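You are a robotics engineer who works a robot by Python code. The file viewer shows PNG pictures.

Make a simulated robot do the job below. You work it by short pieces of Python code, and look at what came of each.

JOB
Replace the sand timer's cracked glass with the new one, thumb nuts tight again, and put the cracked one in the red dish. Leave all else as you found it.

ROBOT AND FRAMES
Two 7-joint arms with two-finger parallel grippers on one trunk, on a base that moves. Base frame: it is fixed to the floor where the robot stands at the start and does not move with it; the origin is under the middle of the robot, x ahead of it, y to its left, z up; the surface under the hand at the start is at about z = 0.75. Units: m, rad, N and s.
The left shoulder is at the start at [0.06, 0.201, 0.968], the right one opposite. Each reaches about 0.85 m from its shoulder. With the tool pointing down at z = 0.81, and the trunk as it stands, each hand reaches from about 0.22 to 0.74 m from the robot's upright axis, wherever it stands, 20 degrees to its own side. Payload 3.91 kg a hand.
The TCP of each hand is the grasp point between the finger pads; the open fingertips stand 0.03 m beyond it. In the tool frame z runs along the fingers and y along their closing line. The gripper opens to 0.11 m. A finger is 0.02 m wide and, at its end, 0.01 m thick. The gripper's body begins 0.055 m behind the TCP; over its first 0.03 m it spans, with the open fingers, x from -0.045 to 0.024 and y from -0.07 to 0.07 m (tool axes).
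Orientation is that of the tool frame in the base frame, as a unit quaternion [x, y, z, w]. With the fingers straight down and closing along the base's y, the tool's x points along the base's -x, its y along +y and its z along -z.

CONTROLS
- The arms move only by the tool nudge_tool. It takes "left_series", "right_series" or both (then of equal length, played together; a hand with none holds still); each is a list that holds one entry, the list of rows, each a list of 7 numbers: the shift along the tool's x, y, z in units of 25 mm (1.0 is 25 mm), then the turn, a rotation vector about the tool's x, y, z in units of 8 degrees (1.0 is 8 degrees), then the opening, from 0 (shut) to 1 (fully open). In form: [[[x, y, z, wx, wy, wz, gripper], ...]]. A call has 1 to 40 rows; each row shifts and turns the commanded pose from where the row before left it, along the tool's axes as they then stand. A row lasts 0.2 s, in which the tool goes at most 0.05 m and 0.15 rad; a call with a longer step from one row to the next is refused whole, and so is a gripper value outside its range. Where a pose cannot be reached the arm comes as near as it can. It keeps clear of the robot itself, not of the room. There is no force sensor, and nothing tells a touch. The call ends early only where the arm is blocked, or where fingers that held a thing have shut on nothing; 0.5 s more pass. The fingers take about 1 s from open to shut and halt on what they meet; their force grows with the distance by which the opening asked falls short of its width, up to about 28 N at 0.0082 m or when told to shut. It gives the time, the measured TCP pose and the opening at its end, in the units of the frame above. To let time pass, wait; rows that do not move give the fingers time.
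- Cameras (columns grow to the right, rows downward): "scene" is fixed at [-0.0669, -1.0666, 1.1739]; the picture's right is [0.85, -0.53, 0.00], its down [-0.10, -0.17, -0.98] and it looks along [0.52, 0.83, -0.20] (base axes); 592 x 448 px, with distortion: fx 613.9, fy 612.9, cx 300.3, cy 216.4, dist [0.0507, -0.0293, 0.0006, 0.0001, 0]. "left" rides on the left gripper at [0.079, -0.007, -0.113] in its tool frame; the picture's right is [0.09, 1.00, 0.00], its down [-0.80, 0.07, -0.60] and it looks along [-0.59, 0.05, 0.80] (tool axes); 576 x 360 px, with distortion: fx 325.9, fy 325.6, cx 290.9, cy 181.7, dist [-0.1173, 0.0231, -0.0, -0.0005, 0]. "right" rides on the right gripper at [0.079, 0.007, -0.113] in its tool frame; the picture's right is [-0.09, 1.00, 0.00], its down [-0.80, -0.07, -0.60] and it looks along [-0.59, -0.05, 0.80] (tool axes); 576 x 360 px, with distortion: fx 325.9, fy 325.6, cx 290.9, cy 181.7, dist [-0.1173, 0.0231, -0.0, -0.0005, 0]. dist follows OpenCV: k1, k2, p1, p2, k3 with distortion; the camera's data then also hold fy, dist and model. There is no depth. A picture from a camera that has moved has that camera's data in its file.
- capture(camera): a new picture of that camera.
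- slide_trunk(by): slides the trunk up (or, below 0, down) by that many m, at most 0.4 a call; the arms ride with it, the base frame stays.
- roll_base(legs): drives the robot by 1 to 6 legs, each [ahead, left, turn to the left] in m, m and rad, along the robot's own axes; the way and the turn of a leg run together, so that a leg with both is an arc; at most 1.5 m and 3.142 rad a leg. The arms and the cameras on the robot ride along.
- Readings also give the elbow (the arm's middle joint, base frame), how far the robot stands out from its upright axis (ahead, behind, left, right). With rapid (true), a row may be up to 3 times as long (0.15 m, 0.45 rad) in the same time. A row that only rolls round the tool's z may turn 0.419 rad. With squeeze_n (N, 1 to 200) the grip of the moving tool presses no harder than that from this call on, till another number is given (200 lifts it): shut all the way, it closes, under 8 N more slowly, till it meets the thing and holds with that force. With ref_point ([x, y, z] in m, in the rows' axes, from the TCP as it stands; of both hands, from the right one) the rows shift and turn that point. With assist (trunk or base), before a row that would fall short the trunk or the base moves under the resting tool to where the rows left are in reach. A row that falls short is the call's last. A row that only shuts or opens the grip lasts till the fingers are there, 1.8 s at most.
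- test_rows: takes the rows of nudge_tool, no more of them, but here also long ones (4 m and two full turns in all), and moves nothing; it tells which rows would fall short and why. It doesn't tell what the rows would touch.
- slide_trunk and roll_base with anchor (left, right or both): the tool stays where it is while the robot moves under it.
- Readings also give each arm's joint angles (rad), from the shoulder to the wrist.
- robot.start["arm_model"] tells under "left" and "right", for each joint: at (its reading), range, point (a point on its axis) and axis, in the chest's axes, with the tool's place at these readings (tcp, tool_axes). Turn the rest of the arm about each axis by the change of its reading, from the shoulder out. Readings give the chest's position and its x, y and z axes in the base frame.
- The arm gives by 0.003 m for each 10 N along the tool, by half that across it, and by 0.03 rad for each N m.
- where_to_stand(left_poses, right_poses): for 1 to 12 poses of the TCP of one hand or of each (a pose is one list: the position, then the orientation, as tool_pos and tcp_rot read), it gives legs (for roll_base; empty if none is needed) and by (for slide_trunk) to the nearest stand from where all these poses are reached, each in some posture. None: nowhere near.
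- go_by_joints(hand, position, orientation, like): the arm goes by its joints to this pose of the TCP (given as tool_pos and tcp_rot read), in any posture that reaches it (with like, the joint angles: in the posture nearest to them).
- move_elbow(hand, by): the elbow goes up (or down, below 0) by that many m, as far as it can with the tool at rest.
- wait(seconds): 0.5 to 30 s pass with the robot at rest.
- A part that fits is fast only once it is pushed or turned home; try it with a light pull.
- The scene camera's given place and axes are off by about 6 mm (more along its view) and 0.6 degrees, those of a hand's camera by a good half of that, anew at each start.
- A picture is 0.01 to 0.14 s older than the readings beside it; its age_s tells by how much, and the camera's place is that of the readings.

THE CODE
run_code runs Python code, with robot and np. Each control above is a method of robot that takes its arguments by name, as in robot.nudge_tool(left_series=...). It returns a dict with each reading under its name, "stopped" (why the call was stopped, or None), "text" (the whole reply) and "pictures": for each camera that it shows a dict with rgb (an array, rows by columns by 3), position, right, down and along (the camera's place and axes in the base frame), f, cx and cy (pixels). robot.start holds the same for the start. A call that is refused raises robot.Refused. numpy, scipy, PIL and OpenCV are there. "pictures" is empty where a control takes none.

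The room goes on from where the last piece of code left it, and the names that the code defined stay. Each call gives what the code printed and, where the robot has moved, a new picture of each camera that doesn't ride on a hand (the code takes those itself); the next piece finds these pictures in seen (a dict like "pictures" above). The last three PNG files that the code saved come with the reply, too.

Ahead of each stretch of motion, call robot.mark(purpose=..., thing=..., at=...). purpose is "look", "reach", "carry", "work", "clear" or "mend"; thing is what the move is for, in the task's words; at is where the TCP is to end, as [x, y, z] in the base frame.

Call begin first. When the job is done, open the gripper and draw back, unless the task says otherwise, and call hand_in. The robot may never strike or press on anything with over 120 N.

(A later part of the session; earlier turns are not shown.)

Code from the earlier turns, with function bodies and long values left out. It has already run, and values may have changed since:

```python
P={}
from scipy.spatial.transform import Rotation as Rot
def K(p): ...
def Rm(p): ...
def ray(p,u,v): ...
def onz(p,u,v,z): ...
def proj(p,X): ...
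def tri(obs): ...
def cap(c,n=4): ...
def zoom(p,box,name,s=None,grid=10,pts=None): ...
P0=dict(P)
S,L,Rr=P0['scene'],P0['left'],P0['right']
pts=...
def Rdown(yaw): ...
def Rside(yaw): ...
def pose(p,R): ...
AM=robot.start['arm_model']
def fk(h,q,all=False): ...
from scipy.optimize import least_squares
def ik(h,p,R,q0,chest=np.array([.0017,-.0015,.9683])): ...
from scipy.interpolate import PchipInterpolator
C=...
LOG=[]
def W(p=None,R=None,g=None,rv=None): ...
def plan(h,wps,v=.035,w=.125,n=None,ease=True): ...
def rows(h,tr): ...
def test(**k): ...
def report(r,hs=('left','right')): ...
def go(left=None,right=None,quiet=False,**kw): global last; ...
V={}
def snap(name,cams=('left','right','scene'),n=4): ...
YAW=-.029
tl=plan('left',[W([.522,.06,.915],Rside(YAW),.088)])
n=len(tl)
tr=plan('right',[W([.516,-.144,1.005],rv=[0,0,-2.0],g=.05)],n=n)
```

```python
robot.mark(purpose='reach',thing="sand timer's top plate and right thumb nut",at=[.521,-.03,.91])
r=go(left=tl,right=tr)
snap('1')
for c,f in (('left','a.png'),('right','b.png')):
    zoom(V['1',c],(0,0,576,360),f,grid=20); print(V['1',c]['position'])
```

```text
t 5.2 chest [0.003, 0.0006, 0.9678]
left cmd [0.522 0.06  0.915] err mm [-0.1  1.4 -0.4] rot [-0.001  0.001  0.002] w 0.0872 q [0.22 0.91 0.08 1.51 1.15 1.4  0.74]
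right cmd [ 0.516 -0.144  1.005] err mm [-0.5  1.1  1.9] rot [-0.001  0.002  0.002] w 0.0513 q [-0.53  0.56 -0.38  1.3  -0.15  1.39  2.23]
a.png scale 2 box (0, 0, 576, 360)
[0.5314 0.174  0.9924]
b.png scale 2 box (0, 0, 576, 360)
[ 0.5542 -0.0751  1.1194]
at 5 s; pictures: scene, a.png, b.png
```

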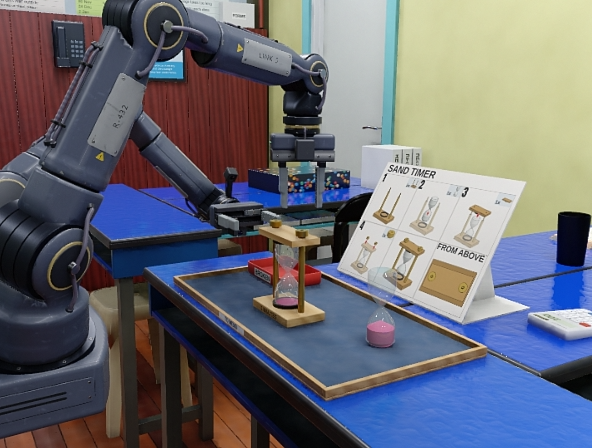

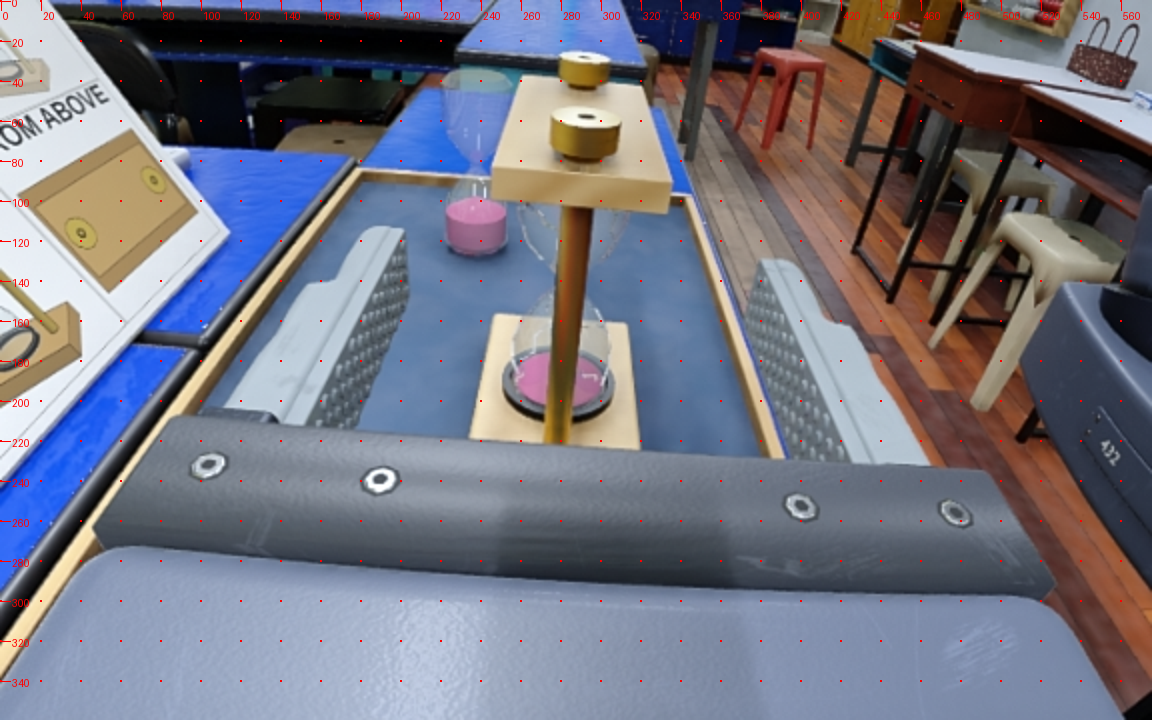

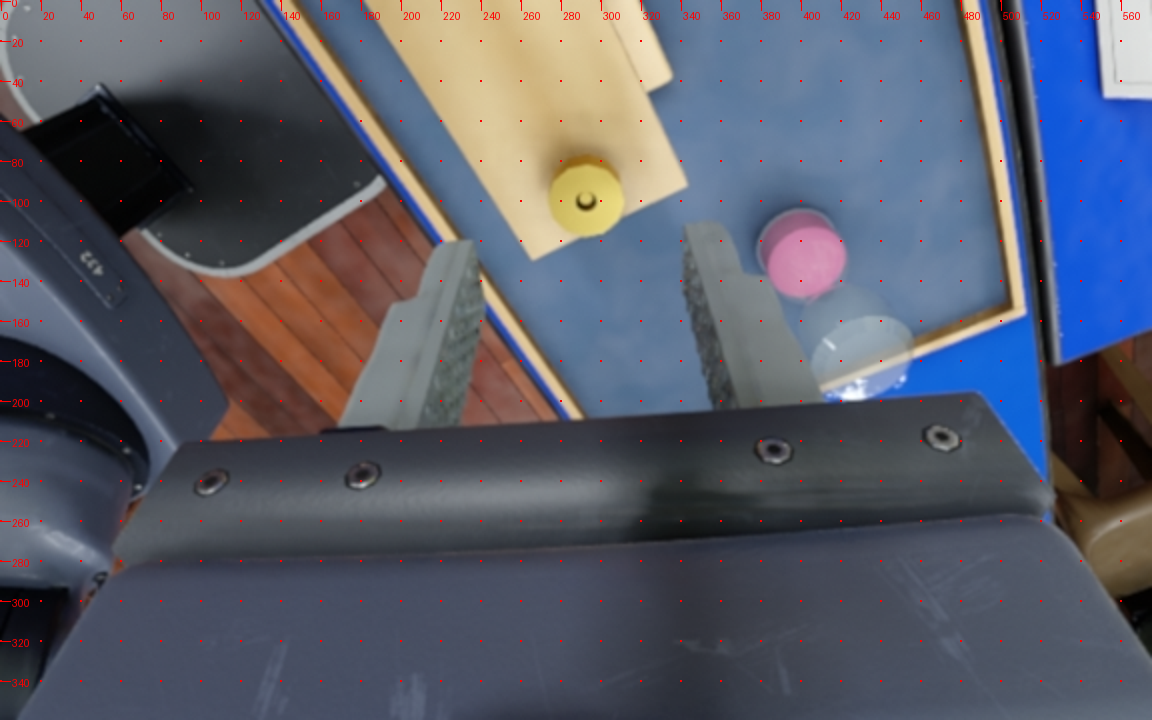

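```python
zoom(V['1','left'],(210,15,350,175),'a.png')
zoom(V['1','right'],(205,25,375,160),'b.png')
zoom(V['1','scene'],(195,150,345,255),'c.png')
```

```text
a.png scale 7 box (210, 15, 350, 175)
b.png scale 8 box (205, 25, 375, 160)
c.png scale 9 box (195, 150, 345, 255)
at 5 s; pictures: a.png, b.png, c.png
```

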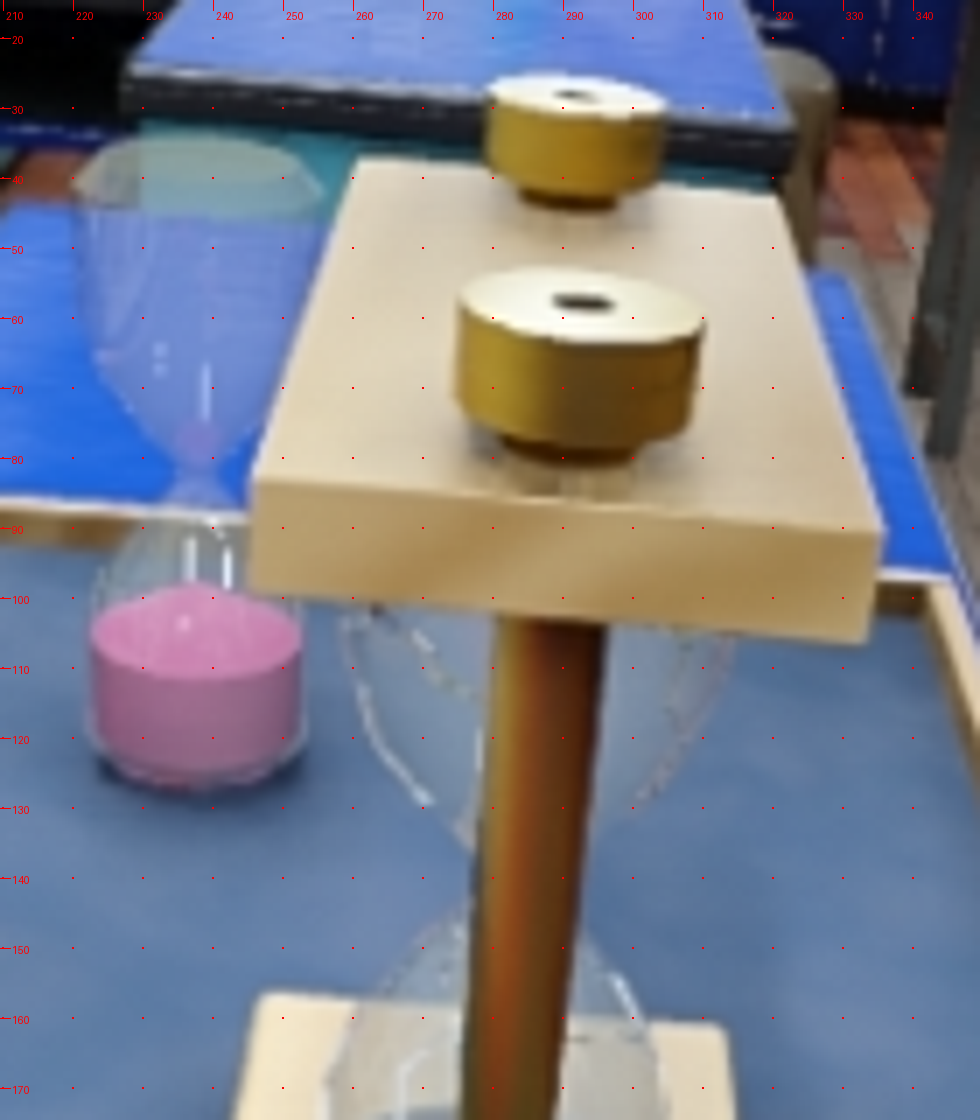

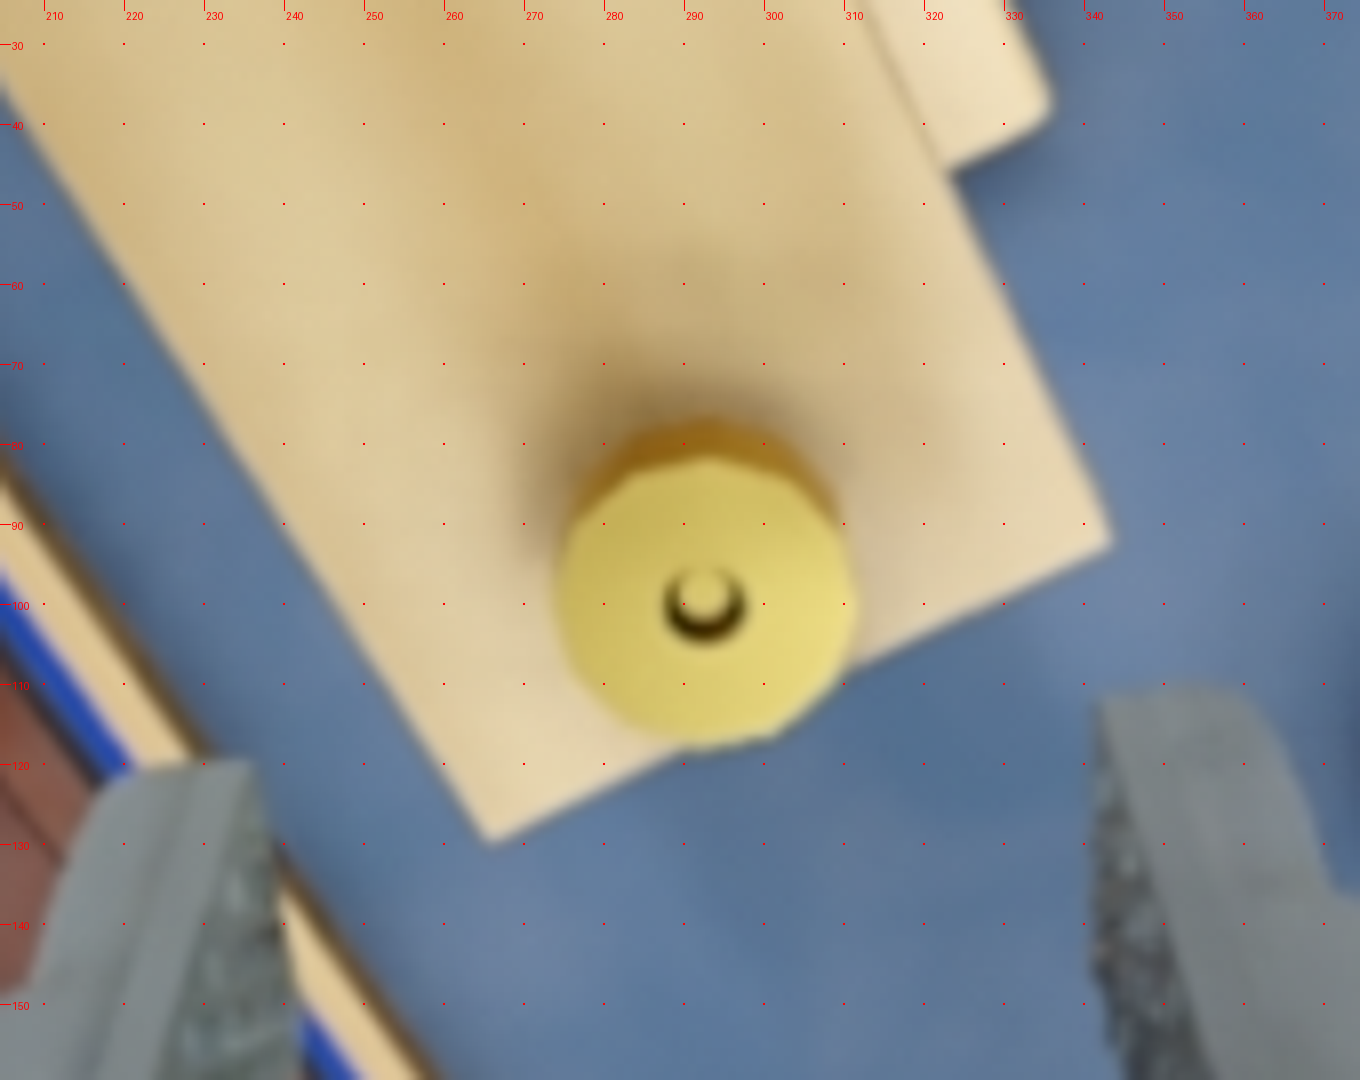

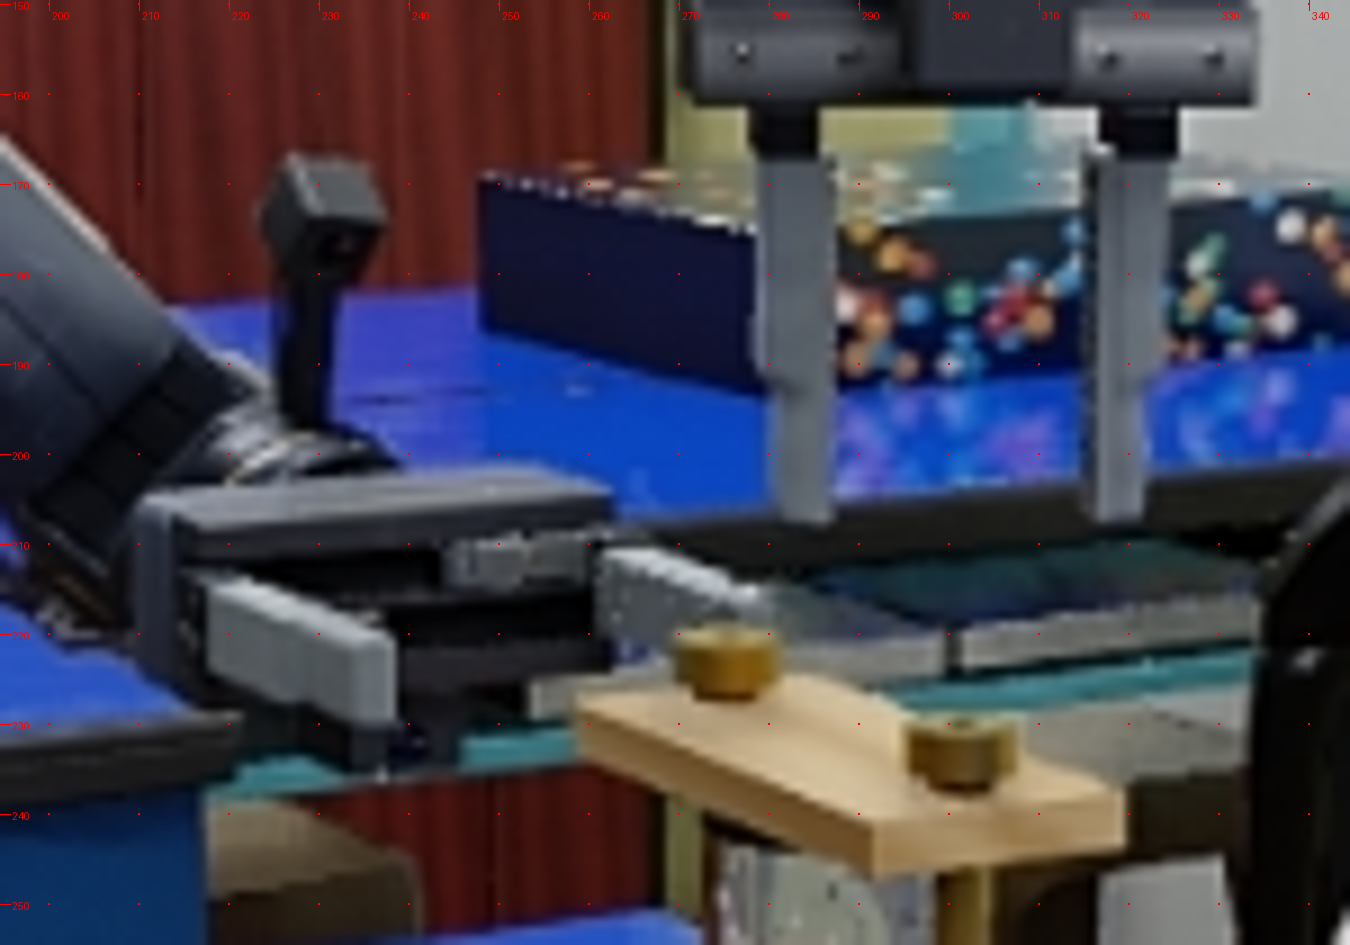

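```python
def orth(M):
    u,s,vt=np.linalg.svd(M);return u@vt
M0={'left':(np.array([.079,-.007,-.113]),None),'right':(np.array([.079,.007,-.113]),None)}
for h in M0:
    Ms=[V[k,h]['C'][h]['R'].inv().as_matrix()@Rm(V[k,h]) for k in '01']
    print(h,[V[k,h]['C'][h]['R'].inv().apply(V[k,h]['position']-V[k,h]['C'][h]['p']) for k in '01']);print(Ms[0].T,Ms[1].T)
    M0[h]=(M0[h][0],orth(sum(Ms)))
OBS=[]
def ob(v,c,**k):
    for n_,uv in k.items(): OBS.append((v,c,n_,np.array(uv[:2],float),uv[2] if len(uv)>2 else .5))
# names: b/t + n/f (near, far) + m/p (-y, +y)
ob('0','left',bnm=(69.5,65.3),bnp=(194,75),bfp=(196.7,141.8),bfm=(86,131.5,1),nutm=(-1.5,185,2),sand=(132.3,107))
ob('0','right',bnm=(402.3,86.4),bnp=(504.3,83.5),bfp=(487.5,138),bfm=(395.5,142,1),nutp=(554.3,179.6),tnp=(571.5,146.7),tfp=(549.3,194),sand=(450.5,115.5),gs=(305.6,166.3))
ob('0','scene',bnm=(286.7,319.5),bnp=(252.7,298.3),bfp=(288,291.5,1),bfm=(324.5,311.5),nutp=(275.5,219.7),nutm=(301.3,230),tnp=(258.5,227.7),tfp=(284.5,224.5,1),tnm=(291.5,241),tfm=(319.5,237.3),unm=(291.5,246.8),sand=(287.3,301),gs=(380.2,326.8),gt=(381.5,270.2))
ob('1','left',tfm=(260.7,37.2),tnm=(320.3,42.7),tfp=(245.3,82.8),tnp=(335.7,90.6),ufp=(245,98.6),unp=(333.3,106.3),nutp=(292.8,57.7),nutm=(291.8,28.1),bfm=(246.6,156.1),bnm=(313.2,161.3),gs=(237.6,105.2),gt=(237.8,39.7,1))
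ob('1','right',nutm=(292.6,100.2),tnm=(265.8,130.5),tfm=(343.8,92.6),bfm=(336,39,1),gs=(403.5,130.2,1))
ob('1','right',Rcm=(235.6,119.5,1),Rcp=(341.8,111.5,1))
ob('1','left',Lcm=(202,114.3,1.5),Lcp=(379.5,130,1.5))
ob('1','scene',Rem=(318.6,207.2),Rep=(284,207.3),Lep=(236.5,224.7))
ob('0','scene',Rem=(312.5,201),Rep=(270,190.3),Lem=(224.5,201.3),Lep=(200.3,192.8))
print(V['1','right']['C']['right']['R'].apply([0,1,0]))
G0=dict(cx=.518,cy=-.095,yaw=-.03,bx=.041,by=.07,zb=.768,tx=.03,ty=.063,zt=.918,th=.011,s=.048,zn=.931,zs=.776,gx=.576,gy=-.298,gzs=.784,gzt=.89,fx=.01,fz=.03)
def pt(G,n_,hp=None):
    sg={'n':-1,'f':1,'m':-1,'p':1}
    if n_[0] in 'RL':
        p,R,g=hp['right' if n_[0]=='R' else 'left']
        return p+R.apply([G['fx'],sg[n_[2]]*g/2,G['fz']] if n_[1]=='c' else [0,sg[n_[2]]*(g/2+.005),G['fz']])
    if n_=='gs': return np.array([G['gx'],G['gy'],G['gzs']])
    if n_=='gt': return np.array([G['gx'],G['gy'],G['gzt']])
    if n_=='sand': l=[0,0,G['zs']]
    elif n_[:3]=='nut': l=[0,sg[n_[3]]*G['s'],G['zn']]
    elif n_[0]=='b': l=[sg[n_[1]]*G['bx'],sg[n_[2]]*G['by'],G['zb']]
    else: l=[sg[n_[1]]*G['tx'],sg[n_[2]]*G['ty'],G['zt']-(G['th'] if n_[0]=='u' else 0)]
    return Rot.from_euler('z',G['yaw']).apply(l)+[G['cx'],G['cy'],0]
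def mkcam(p,E,hp):
    c=p['cam'];q=dict(p);e=E[c]
    if c=='scene': pos=P0['scene']['position']+e[:3];R=orth(Rm(P0['scene']))@Rot.from_rotvec(e[3:]).as_matrix()
    else:
        tp,tR=hp[c][:2];pos=tp+tR.apply(M0[c][0]+e[:3]);R=tR.as_matrix()@M0[c][1]@Rot.from_rotvec(e[3:]).as_matrix()
    q['position']=pos;q['right'],q['down'],q['along']=R.T;return q
def BA(show=1.):
    global G,E,HP
    vs=sorted({o[0] for o in OBS});gk=list(G0)
    def unpack(x):
        G={k:G0[k]+x[i]*.001 for i,k in enumerate(gk)};i=len(gk);E={}
        for c,(a,b) in dict(scene=(.005,.008),left=(.0025,.005),right=(.0025,.005)).items():
            E[c]=x[i:i+6]*np.r_[[a]*3,[b]*3];i+=6
        off={}
        for h in C: off[h]=x[i:i+3]*.0007;i+=3
        HP={}
        for v in vs:
            cc=[V[k] for k in V if k[0]==v][0]['C'];HP[v]={}
            for h in C:
                HP[v][h]=(cc[h]['p']+off[h]+x[i:i+3]*.0005,Rot.from_rotvec(x[i+3:i+6]*.002)*cc[h]['R'],cc[h]['g']+x[i+6]*.0015);i+=7
        return G,E,HP,off
    def f(x):
        G,E,HP,off=unpack(x);cams={};r=[]
        for v,c,n_,uv,sd in OBS:
            if (v,c) not in cams: cams[v,c]=mkcam(V[v,c],E,HP[v])
            r.append((proj(cams[v,c],pt(G,n_,HP[v]))[0]-uv)/sd)
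        return np.r_[np.concatenate(r),x[len(gk):],x[gk.index('fx')],x[gk.index('fz')]]
    s=least_squares(f,np.zeros(len(gk)+24+14*len(vs)),loss='soft_l1',f_scale=2,diff_step=None)
    G,E,HP,off=unpack(s.x);sd=np.sqrt(np.diag(np.linalg.pinv(s.jac.T@s.jac)))
    print({k:(round(float(G[k]),4),round(float(sd[i]),1)) for i,k in enumerate(gk)});print(E,off)
    for i,o in enumerate(OBS):
        e=s.fun[2*i:2*i+2]*o[4]
        if np.abs(e).max()>show: print(o[:3],e.round(1))
for i,o in enumerate(OBS):
    if o[:2]==('1','scene') and o[2][0]=='R': OBS[i]=(o[0],o[1],{'Rem':'Rep','Rep':'Rem'}[o[2]],o[3],o[4])
BA()
zoom(V['1','left'],(170,95,410,175),'a.png')
```

```text
left [array([ 0.0791, -0.0064, -0.1138]), array([ 0.0774, -0.0061, -0.1142])]
[[ 0.0875  0.9961 -0.0015]
 [-0.8018  0.0695 -0.5935]
 [-0.5911  0.0531  0.8048]] [[ 0.0886  0.9961 -0.0018]
 [-0.8011  0.0702 -0.5943]
 [-0.5918  0.0542  0.8042]]
right [array([ 0.0791,  0.0078, -0.1127]), array([ 0.0785,  0.0061, -0.1144])]
[[-0.0884  0.9961 -0.0002]
 [-0.8009 -0.0712 -0.5945]
 [-0.5921 -0.0524  0.8041]] [[-0.0857  0.9963  0.0039]
 [-0.7999 -0.0665 -0.5963]
 [-0.5939 -0.0542  0.8027]]
[ 0.9093 -0.4161  0.    ]
{'cx': (0.518, 0.6), 'cy': (-0.0955, 0.7), 'yaw': (-0.0245, 2.8), 'bx': (0.0412, 0.2), 'by': (0.0693, 0.3), 'zb': (0.7755, 1.0), 'tx': (0.0297, 0.2), 'ty': (0.0656, 0.5), 'zt': (0.9194, 0.8), 'th': (0.011, 0.3), 's': (0.0493, 0.5), 'zn': (0.9336, 0.8), 'zs': (0.7826, 1.2), 'gx': (0.5829, 0.9), 'gy': (-0.2958, 1.1), 'gzs': (0.7844, 1.2), 'gzt': (0.8846, 1.2), 'fx': (0.0091, 0.6), 'fz': (0.0301, 0.7)}
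{'scene': array([-0.003 , -0.0036, -0.0018,  0.0039,  0.0025, -0.0096]), 'left': array([ 0.0015,  0.0003, -0.003 , -0.0047, -0.0019, -0.0047]), 'right': array([-0.0012, -0.0005, -0.0043, -0.0018,  0.0054,  0.0019])} {'left': array([ 0.    , -0.0003, -0.0004]), 'right': array([0.    , 0.0003, 0.0004])}
a.png scale 5 box (170, 95, 410, 175)
at 5 s; pictures: a.png
```

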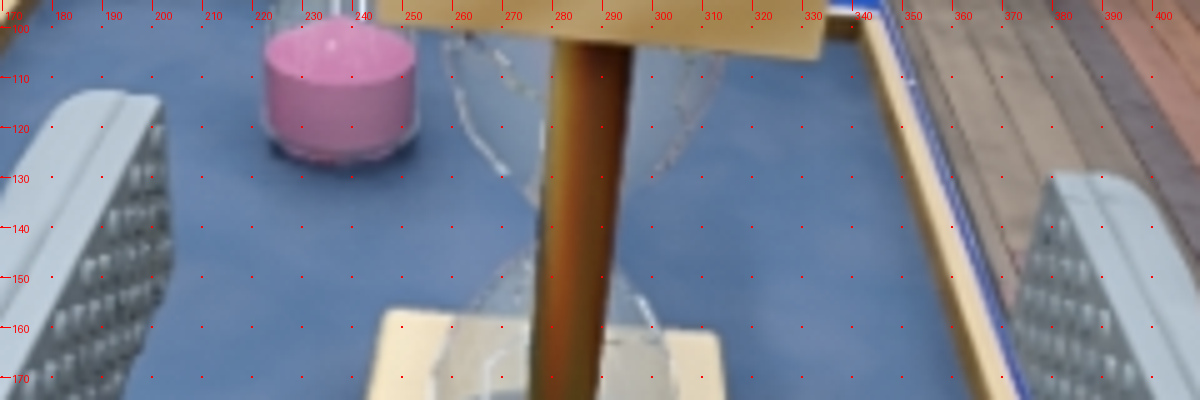

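```python
def cam(v,c):
    hp=HP[v] if v in HP else {h:(d['p'],d['R'],d['g']) for h,d in V[v,c]['C'].items()}
    return mkcam(V[v,c],E,hp)
c1=cam('1','right'); cc=onz(c1,292.6,100.2,G['zn'])
for uv in [(292.7,81.7),(303,84.5),(283.5,83.7),(276.3,90),(311.8,100.8),(301.3,116.3),(291.5,118.2)]:
    d=onz(c1,*uv,G['zn'])-cc; print(np.degrees(np.arctan2(d[1],d[0]))%30,np.linalg.norm(d))
YAW=G['yaw']
PL=np.array([G['cx'],G['cy'],.912])+Rot.from_euler('z',YAW).apply([0,.0636,0])
NM=pt(G,'nutm');NP=pt(G,'nutp');print(PL,NM,NP)
tl=plan('left',[W(PL,Rside(YAW),.076)],v=.022); n=len(tl)
tr=plan('right',[W([NM[0],NM[1],.972],Rdown(np.radians(-136)),g=.036)],n=n)
print(n); test(left=tl,right=tr)
r=go(left=tl,right=tr)
snap('2')
zoom(V['2','left'],(180,0,400,215),'a.png')
zoom(V['2','right'],(200,60,385,205),'b.png')
zoom(V['2','scene'],(225,150,375,275),'c.png')
```

```text
0.3441410677686392 0.011748464008396537
28.783511316480055 0.011777619046913504
27.899799638408737 0.011850357096431771
26.707765894938248 0.011847497336280627
28.64687277161363 0.011818077690186597
27.521566083873438 0.012171497315686943
27.354846905937336 0.012178127841219522
[ 0.5196 -0.0319  0.912 ] [ 0.5168 -0.1448  0.9336] [ 0.5192 -0.0461  0.9336]
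6
every row is in reach
t 6.9 chest [0.0031, 0.0004, 0.9678]
left cmd [ 0.5196 -0.0319  0.912 ] err mm [ 0.9 -0.2 -0.5] rot [-0.002  0.006  0.   ] w 0.076 q [0.09 0.98 0.15 1.54 1.26 1.21 0.69]
right cmd [ 0.5168 -0.1448  0.972 ] err mm [-0.8  1.8  2.4] rot [-0.    -0.004  0.001] w 0.0372 q [-0.57  0.59 -0.46  1.37 -0.1   1.28  2.57]
a.png scale 5 box (180, 0, 400, 215)
b.png scale 7 box (200, 60, 385, 205)
c.png scale 9 box (225, 150, 375, 275)
at 7 s; pictures: scene, a.png, b.png, c.png
```

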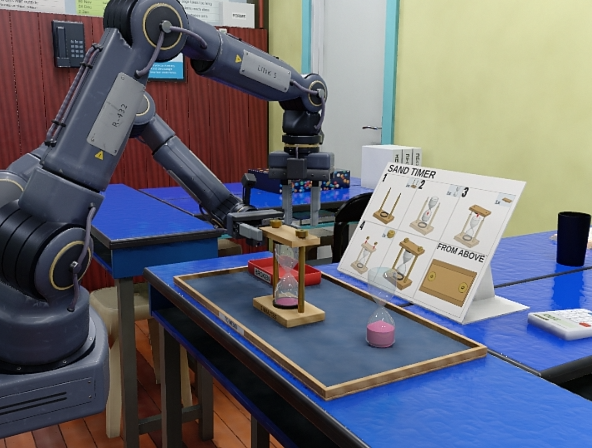

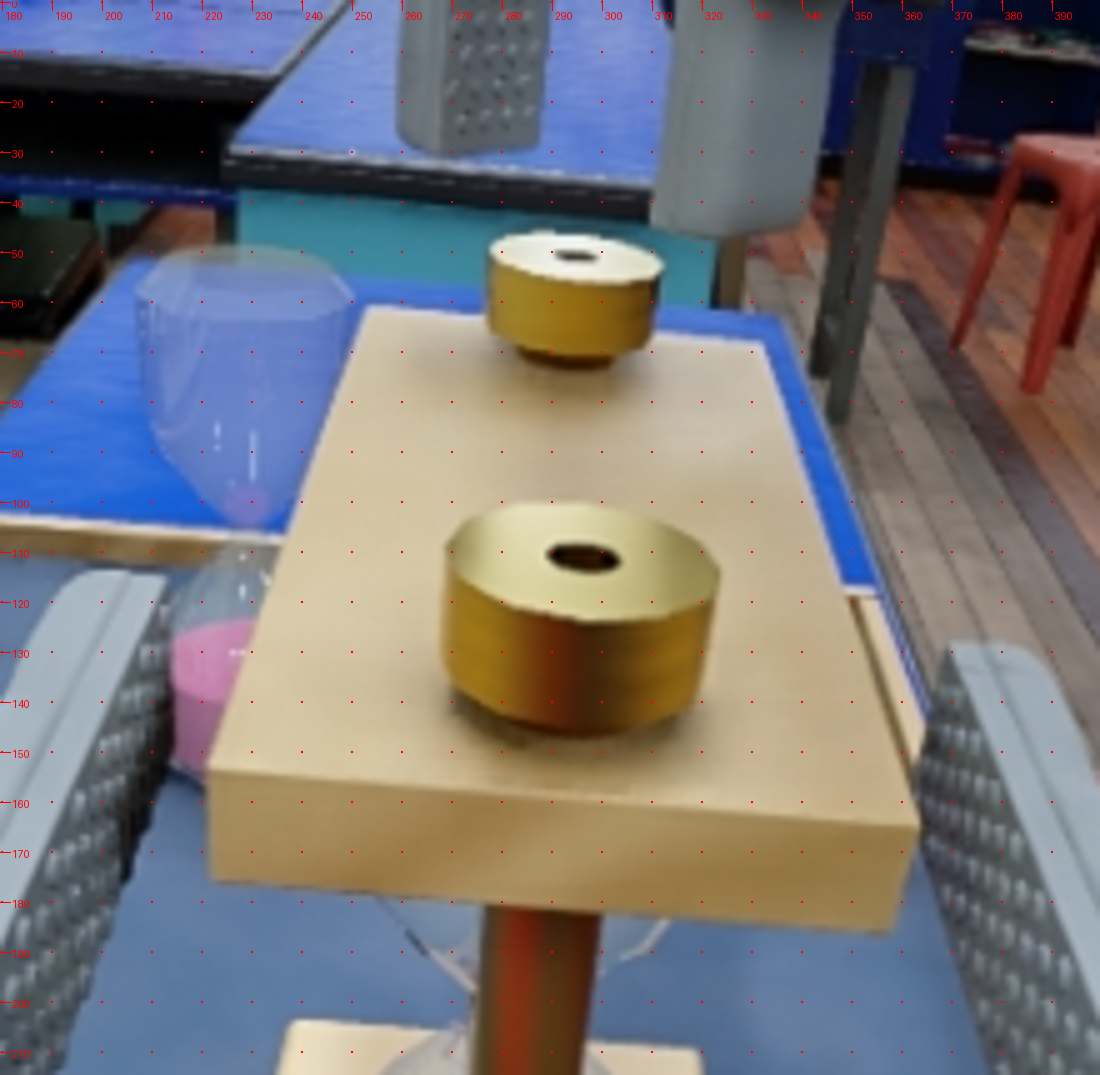

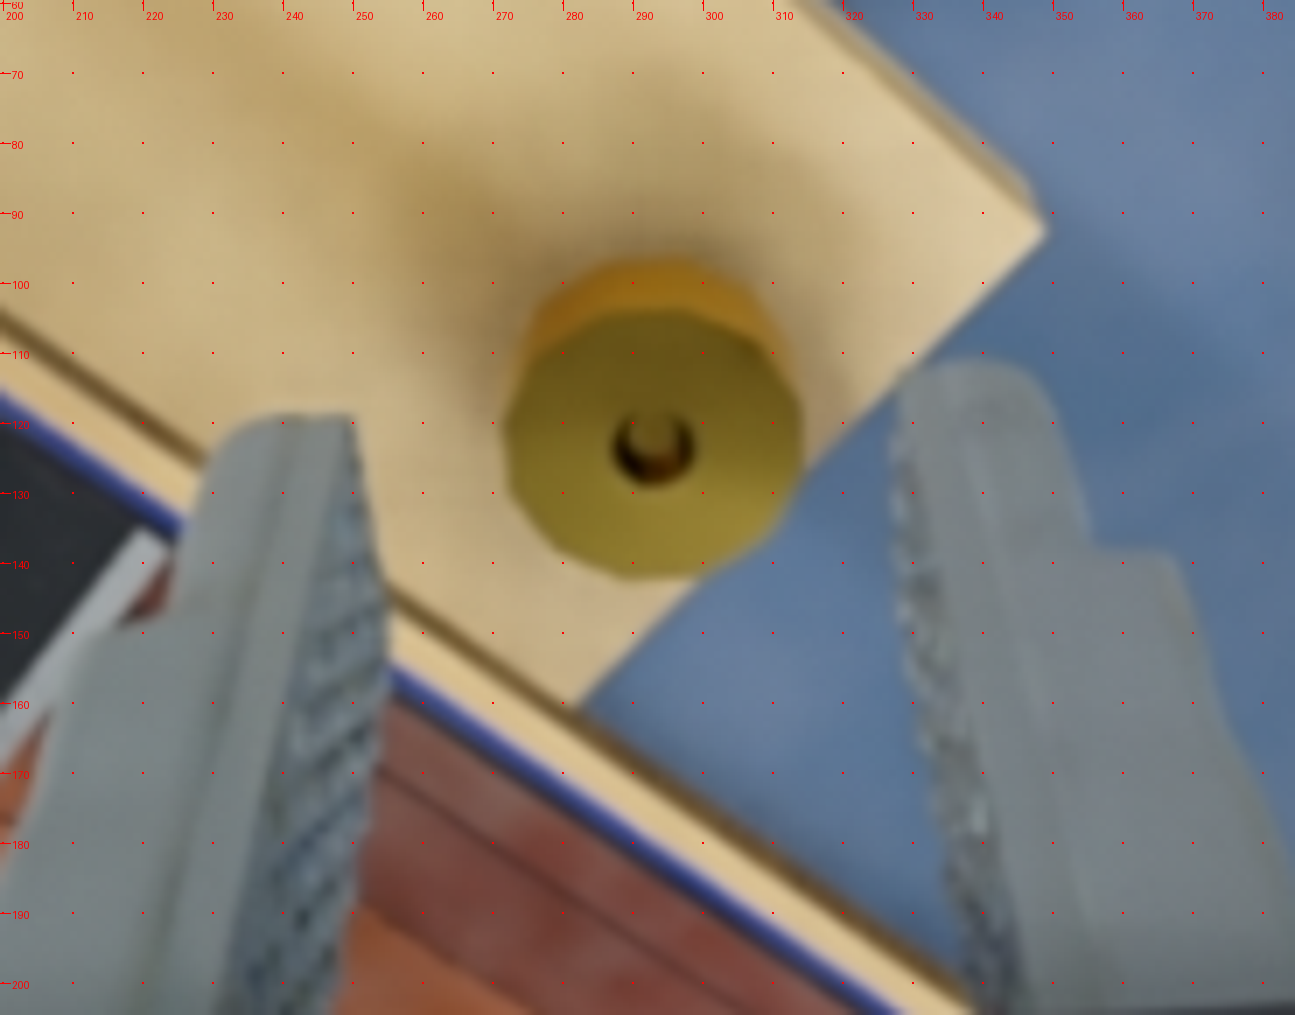

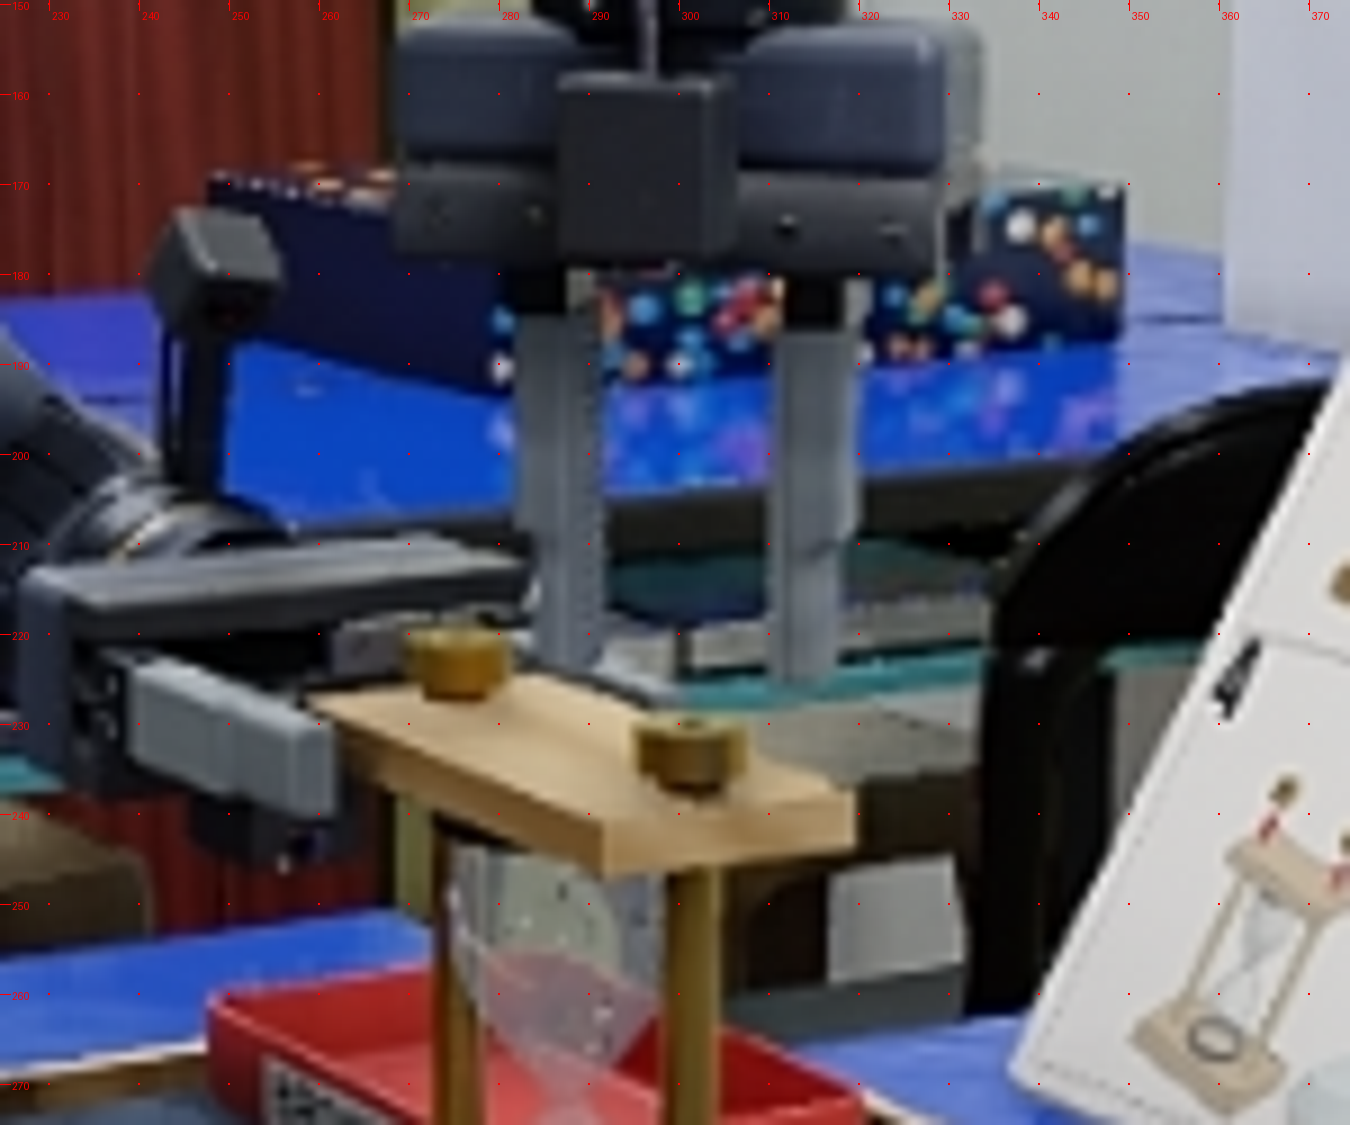

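```python
_pt=pt
def pt(G,n_,hp=None):
    if n_[0] in 'RL' and n_[1]=='d':
        p,R,g=hp['right' if n_[0]=='R' else 'left']; return p+R.apply([-G['fx'],{'m':-1,'p':1}[n_[2]]*g/2,G['fz']])
    return _pt(G,n_,hp)
ob('2','left',tfm=(252.4,60.8),tnm=(332.2,68),tfp=(221.2,152.3),tnp=(363.6,164.8),ufp=(221.5,175),unp=(358.4,186.3),nutp=(296.3,110.9),nutm=(294.8,50.8),bfm=(237.5,203.2),bnm=(319.6,209.6),gt=(228.6,56.2,.7),Lcm=(212.8,114.8),Lcp=(369,128.6),Rcp=(268,30.8,1),Rdp=(287.3,28.7,1),Rcm=(309.7,44,1))
ob('2','right',nutm=(293,123.5),tnm=(281,161,1),tfm=(349.3,92.5),Rcm=(250,118.8,.7),Rcp=(327.7,112.6,.7))
ob('2','scene',Rep=(313.8,225),Rem=(288,224.6),Lep=(259.7,235.5))
BA()
for h,n_ in (('left','nutp'),('left','nutm'),('right','nutm')):
    p,R,g=HP['2'][h]; print(h,n_,'in tool',R.inv().apply(pt(G,n_)-p),'world diff',pt(G,n_)-p,'p-cmd',p-C[h]['p'],(R*C[h]['R'].inv()).as_rotvec())
```

```text
{'cx': (0.518, 0.6), 'cy': (-0.0954, 0.7), 'yaw': (-0.0237, 2.4), 'bx': (0.0412, 0.2), 'by': (0.0693, 0.3), 'zb': (0.7757, 0.9), 'tx': (0.0296, 0.1), 'ty': (0.0656, 0.4), 'zt': (0.9193, 0.7), 'th': (0.0112, 0.2), 's': (0.0495, 0.4), 'zn': (0.9334, 0.7), 'zs': (0.7827, 1.1), 'gx': (0.583, 0.8), 'gy': (-0.2956, 1.0), 'gzs': (0.7844, 1.1), 'gzt': (0.8837, 1.0), 'fx': (0.0092, 0.4), 'fz': (0.0297, 0.6)}
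{'scene': array([-0.0037, -0.0035, -0.0008,  0.0032,  0.0032, -0.0084]), 'left': array([ 0.0009,  0.0005, -0.0025, -0.0032, -0.0017, -0.0071]), 'right': array([-0.0012, -0.0006, -0.0042, -0.0019,  0.0057,  0.0018])} {'left': array([ 0.0002, -0.0004, -0.0005]), 'right': array([-0.0001,  0.0005,  0.0006])}
('0', 'left', 'nutm') [-1.1 -1.1]
left nutp in tool [0.0222 0.0007 0.0135] world diff [-0.001  -0.0135  0.0222] p-cmd [ 0.0006 -0.0006 -0.0008] [-0.0005  0.0013  0.0003]
left nutm in tool [0.0221 0.0006 0.1126] world diff [-0.0033 -0.1125  0.0222] p-cmd [ 0.0006 -0.0006 -0.0008] [-0.0005  0.0013  0.0003]
right nutm in tool [-0.0003  0.0012  0.0396] world diff [ 0.0007 -0.0011 -0.0396] p-cmd [-0.0006  0.0009  0.001 ] [ 0.0001 -0.0001  0.0001]
at 7 s; pictures: none, as the robot has not moved
```

```python
PL=PL+[-.0007,0,0]
AM_=np.array([C['right']['p'][0]+.0007,C['right']['p'][1]-.0011,.9515])  # commanded grip place of right nut
def hold(h,g=None,n=1): return [(C[h]['p'],C[h]['R'],C[h]['g'] if g is None else g)]*n
tl=plan('left',[W(PL,g=.066)],n=3);tr=plan('right',[W(AM_,g=.032)],n=3)
tl.append((tl[-1][0],tl[-1][1],0));tr.append((tr[-1][0],tr[-1][1],0))
r=go(left=tl,right=tr)
def look(k):
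    snap(k)
    zoom(V[k,'left'],(180,0,400,215),'a.png')
    zoom(V[k,'right'],(200,60,385,205),'b.png',s=5)
    zoom(V[k,'scene'],(225,170,375,335),'c.png',s=6)
look('3')
```

```text
t 9.0 chest [0.0034, 0.0003, 0.9678]
left cmd [ 0.5189 -0.0319  0.912 ] err mm [-0.1  1.3  0. ] rot [0.004 0.002 0.002] w 0.0597 q [0.09 0.98 0.15 1.54 1.26 1.2  0.69]
right cmd [ 0.5175 -0.1459  0.9515] err mm [-2.1  0.4  0.3] rot [ 0.001 -0.002  0.003] w 0.023 q [-0.55  0.61 -0.46  1.42 -0.1   1.22  2.57]
a.png scale 5 box (180, 0, 400, 215)
b.png scale 5 box (200, 60, 385, 205)
c.png scale 6 box (225, 170, 375, 335)
at 9 s; pictures: scene, a.png, b.png, c.png
```

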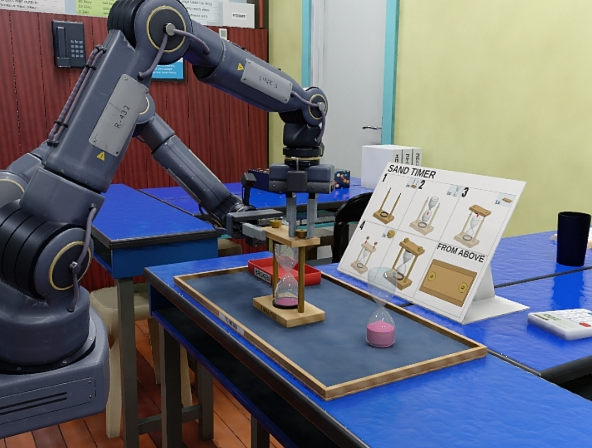

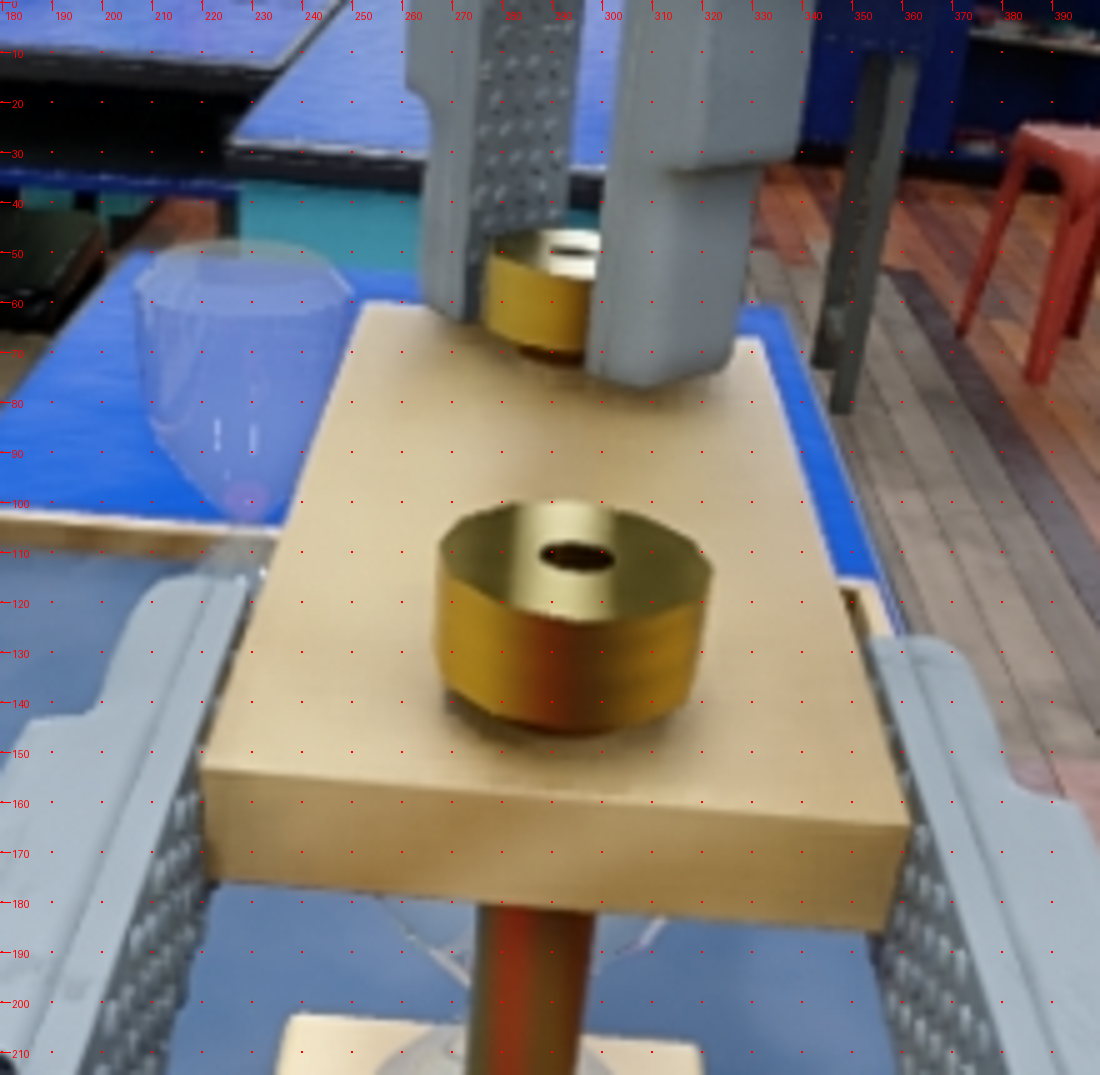

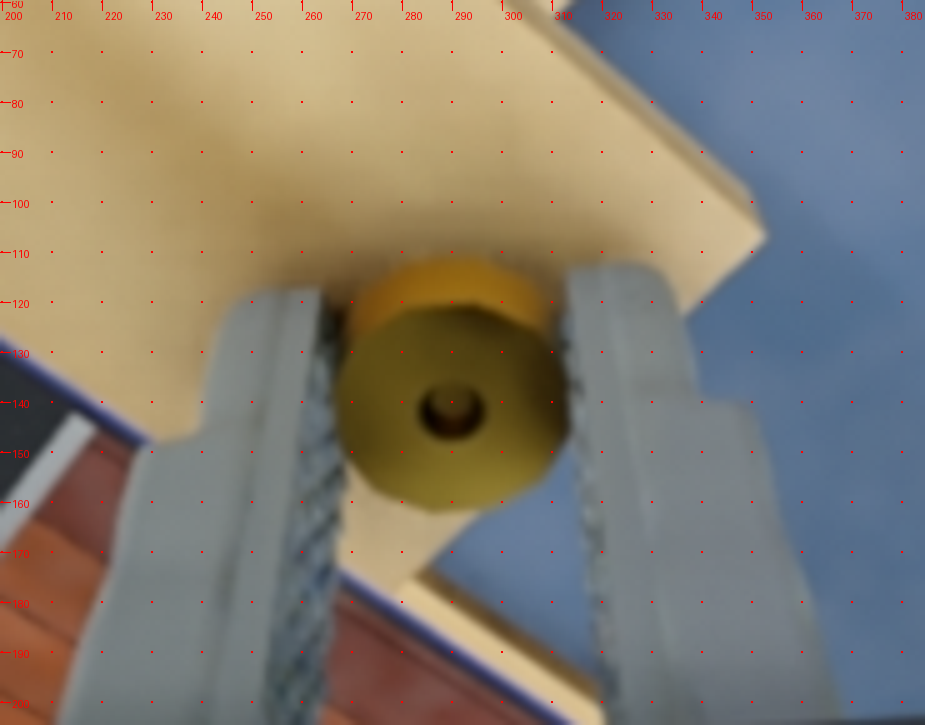

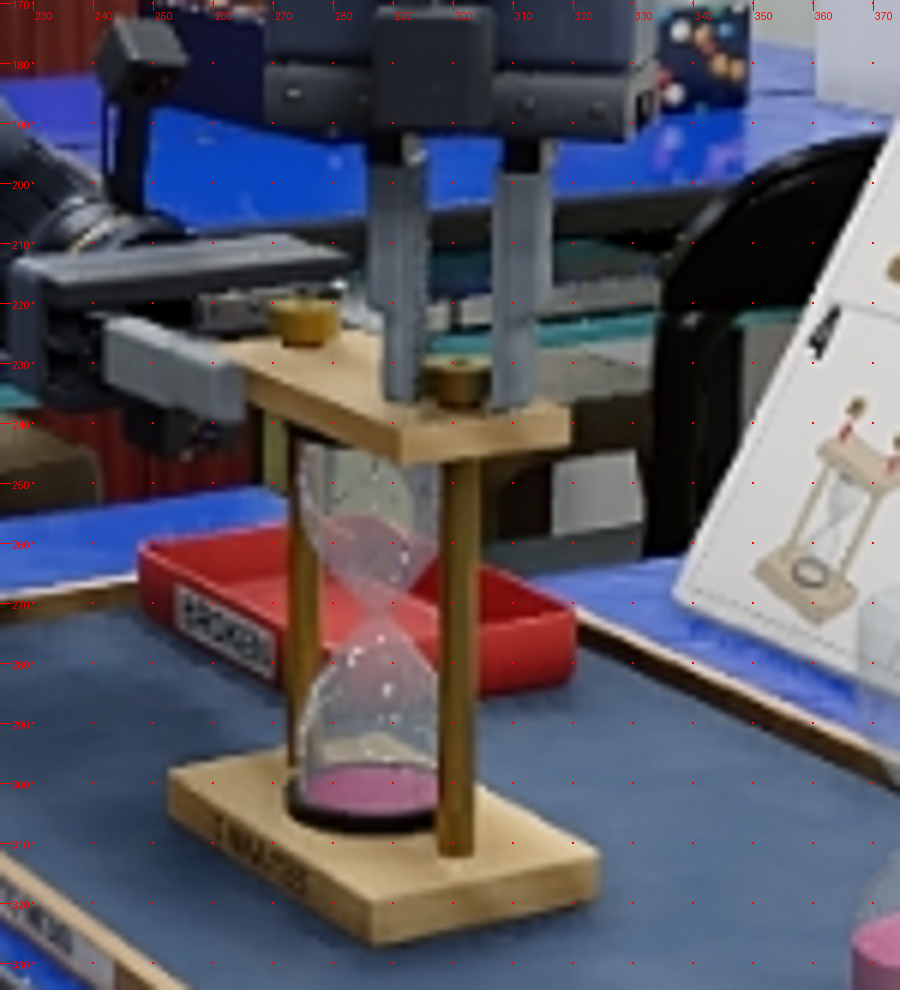

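```python
robot.mark(purpose='work',thing='right thumb nut',at=list(map(float,AM_+[0,0,.003])))
def turn(deg,dz=0,g=None,w=.38,dxy=(0,0)):
    return plan('right',[W(C['right']['p']+[dxy[0],dxy[1],dz],rv=[0,0,np.radians(deg)],g=g)],w=w)
test(right=turn(300,.001))
r=go(right=turn(180,.0007,w=.3))
look('4')
```

```text
every row is in reach
t 11.8 chest [0.0035, 0.0003, 0.9678]
left cmd [ 0.5189 -0.0319  0.912 ] err mm [-0.5  0.8  0. ] rot [0.004 0.004 0.   ] w 0.0597 q [0.08 0.97 0.15 1.55 1.26 1.2  0.69]
right cmd [ 0.5175 -0.1459  0.9522] err mm [-1.8  0.5 -0.9] rot [-0.001  0.002  0.001] w 0.023 q [-0.14  0.58  0.18  1.41 -0.45  1.3  -0.32]
a.png scale 5 box (180, 0, 400, 215)
b.png scale 5 box (200, 60, 385, 205)
c.png scale 6 box (225, 170, 375, 335)
at 12 s; pictures: scene, a.png, b.png, c.png
```

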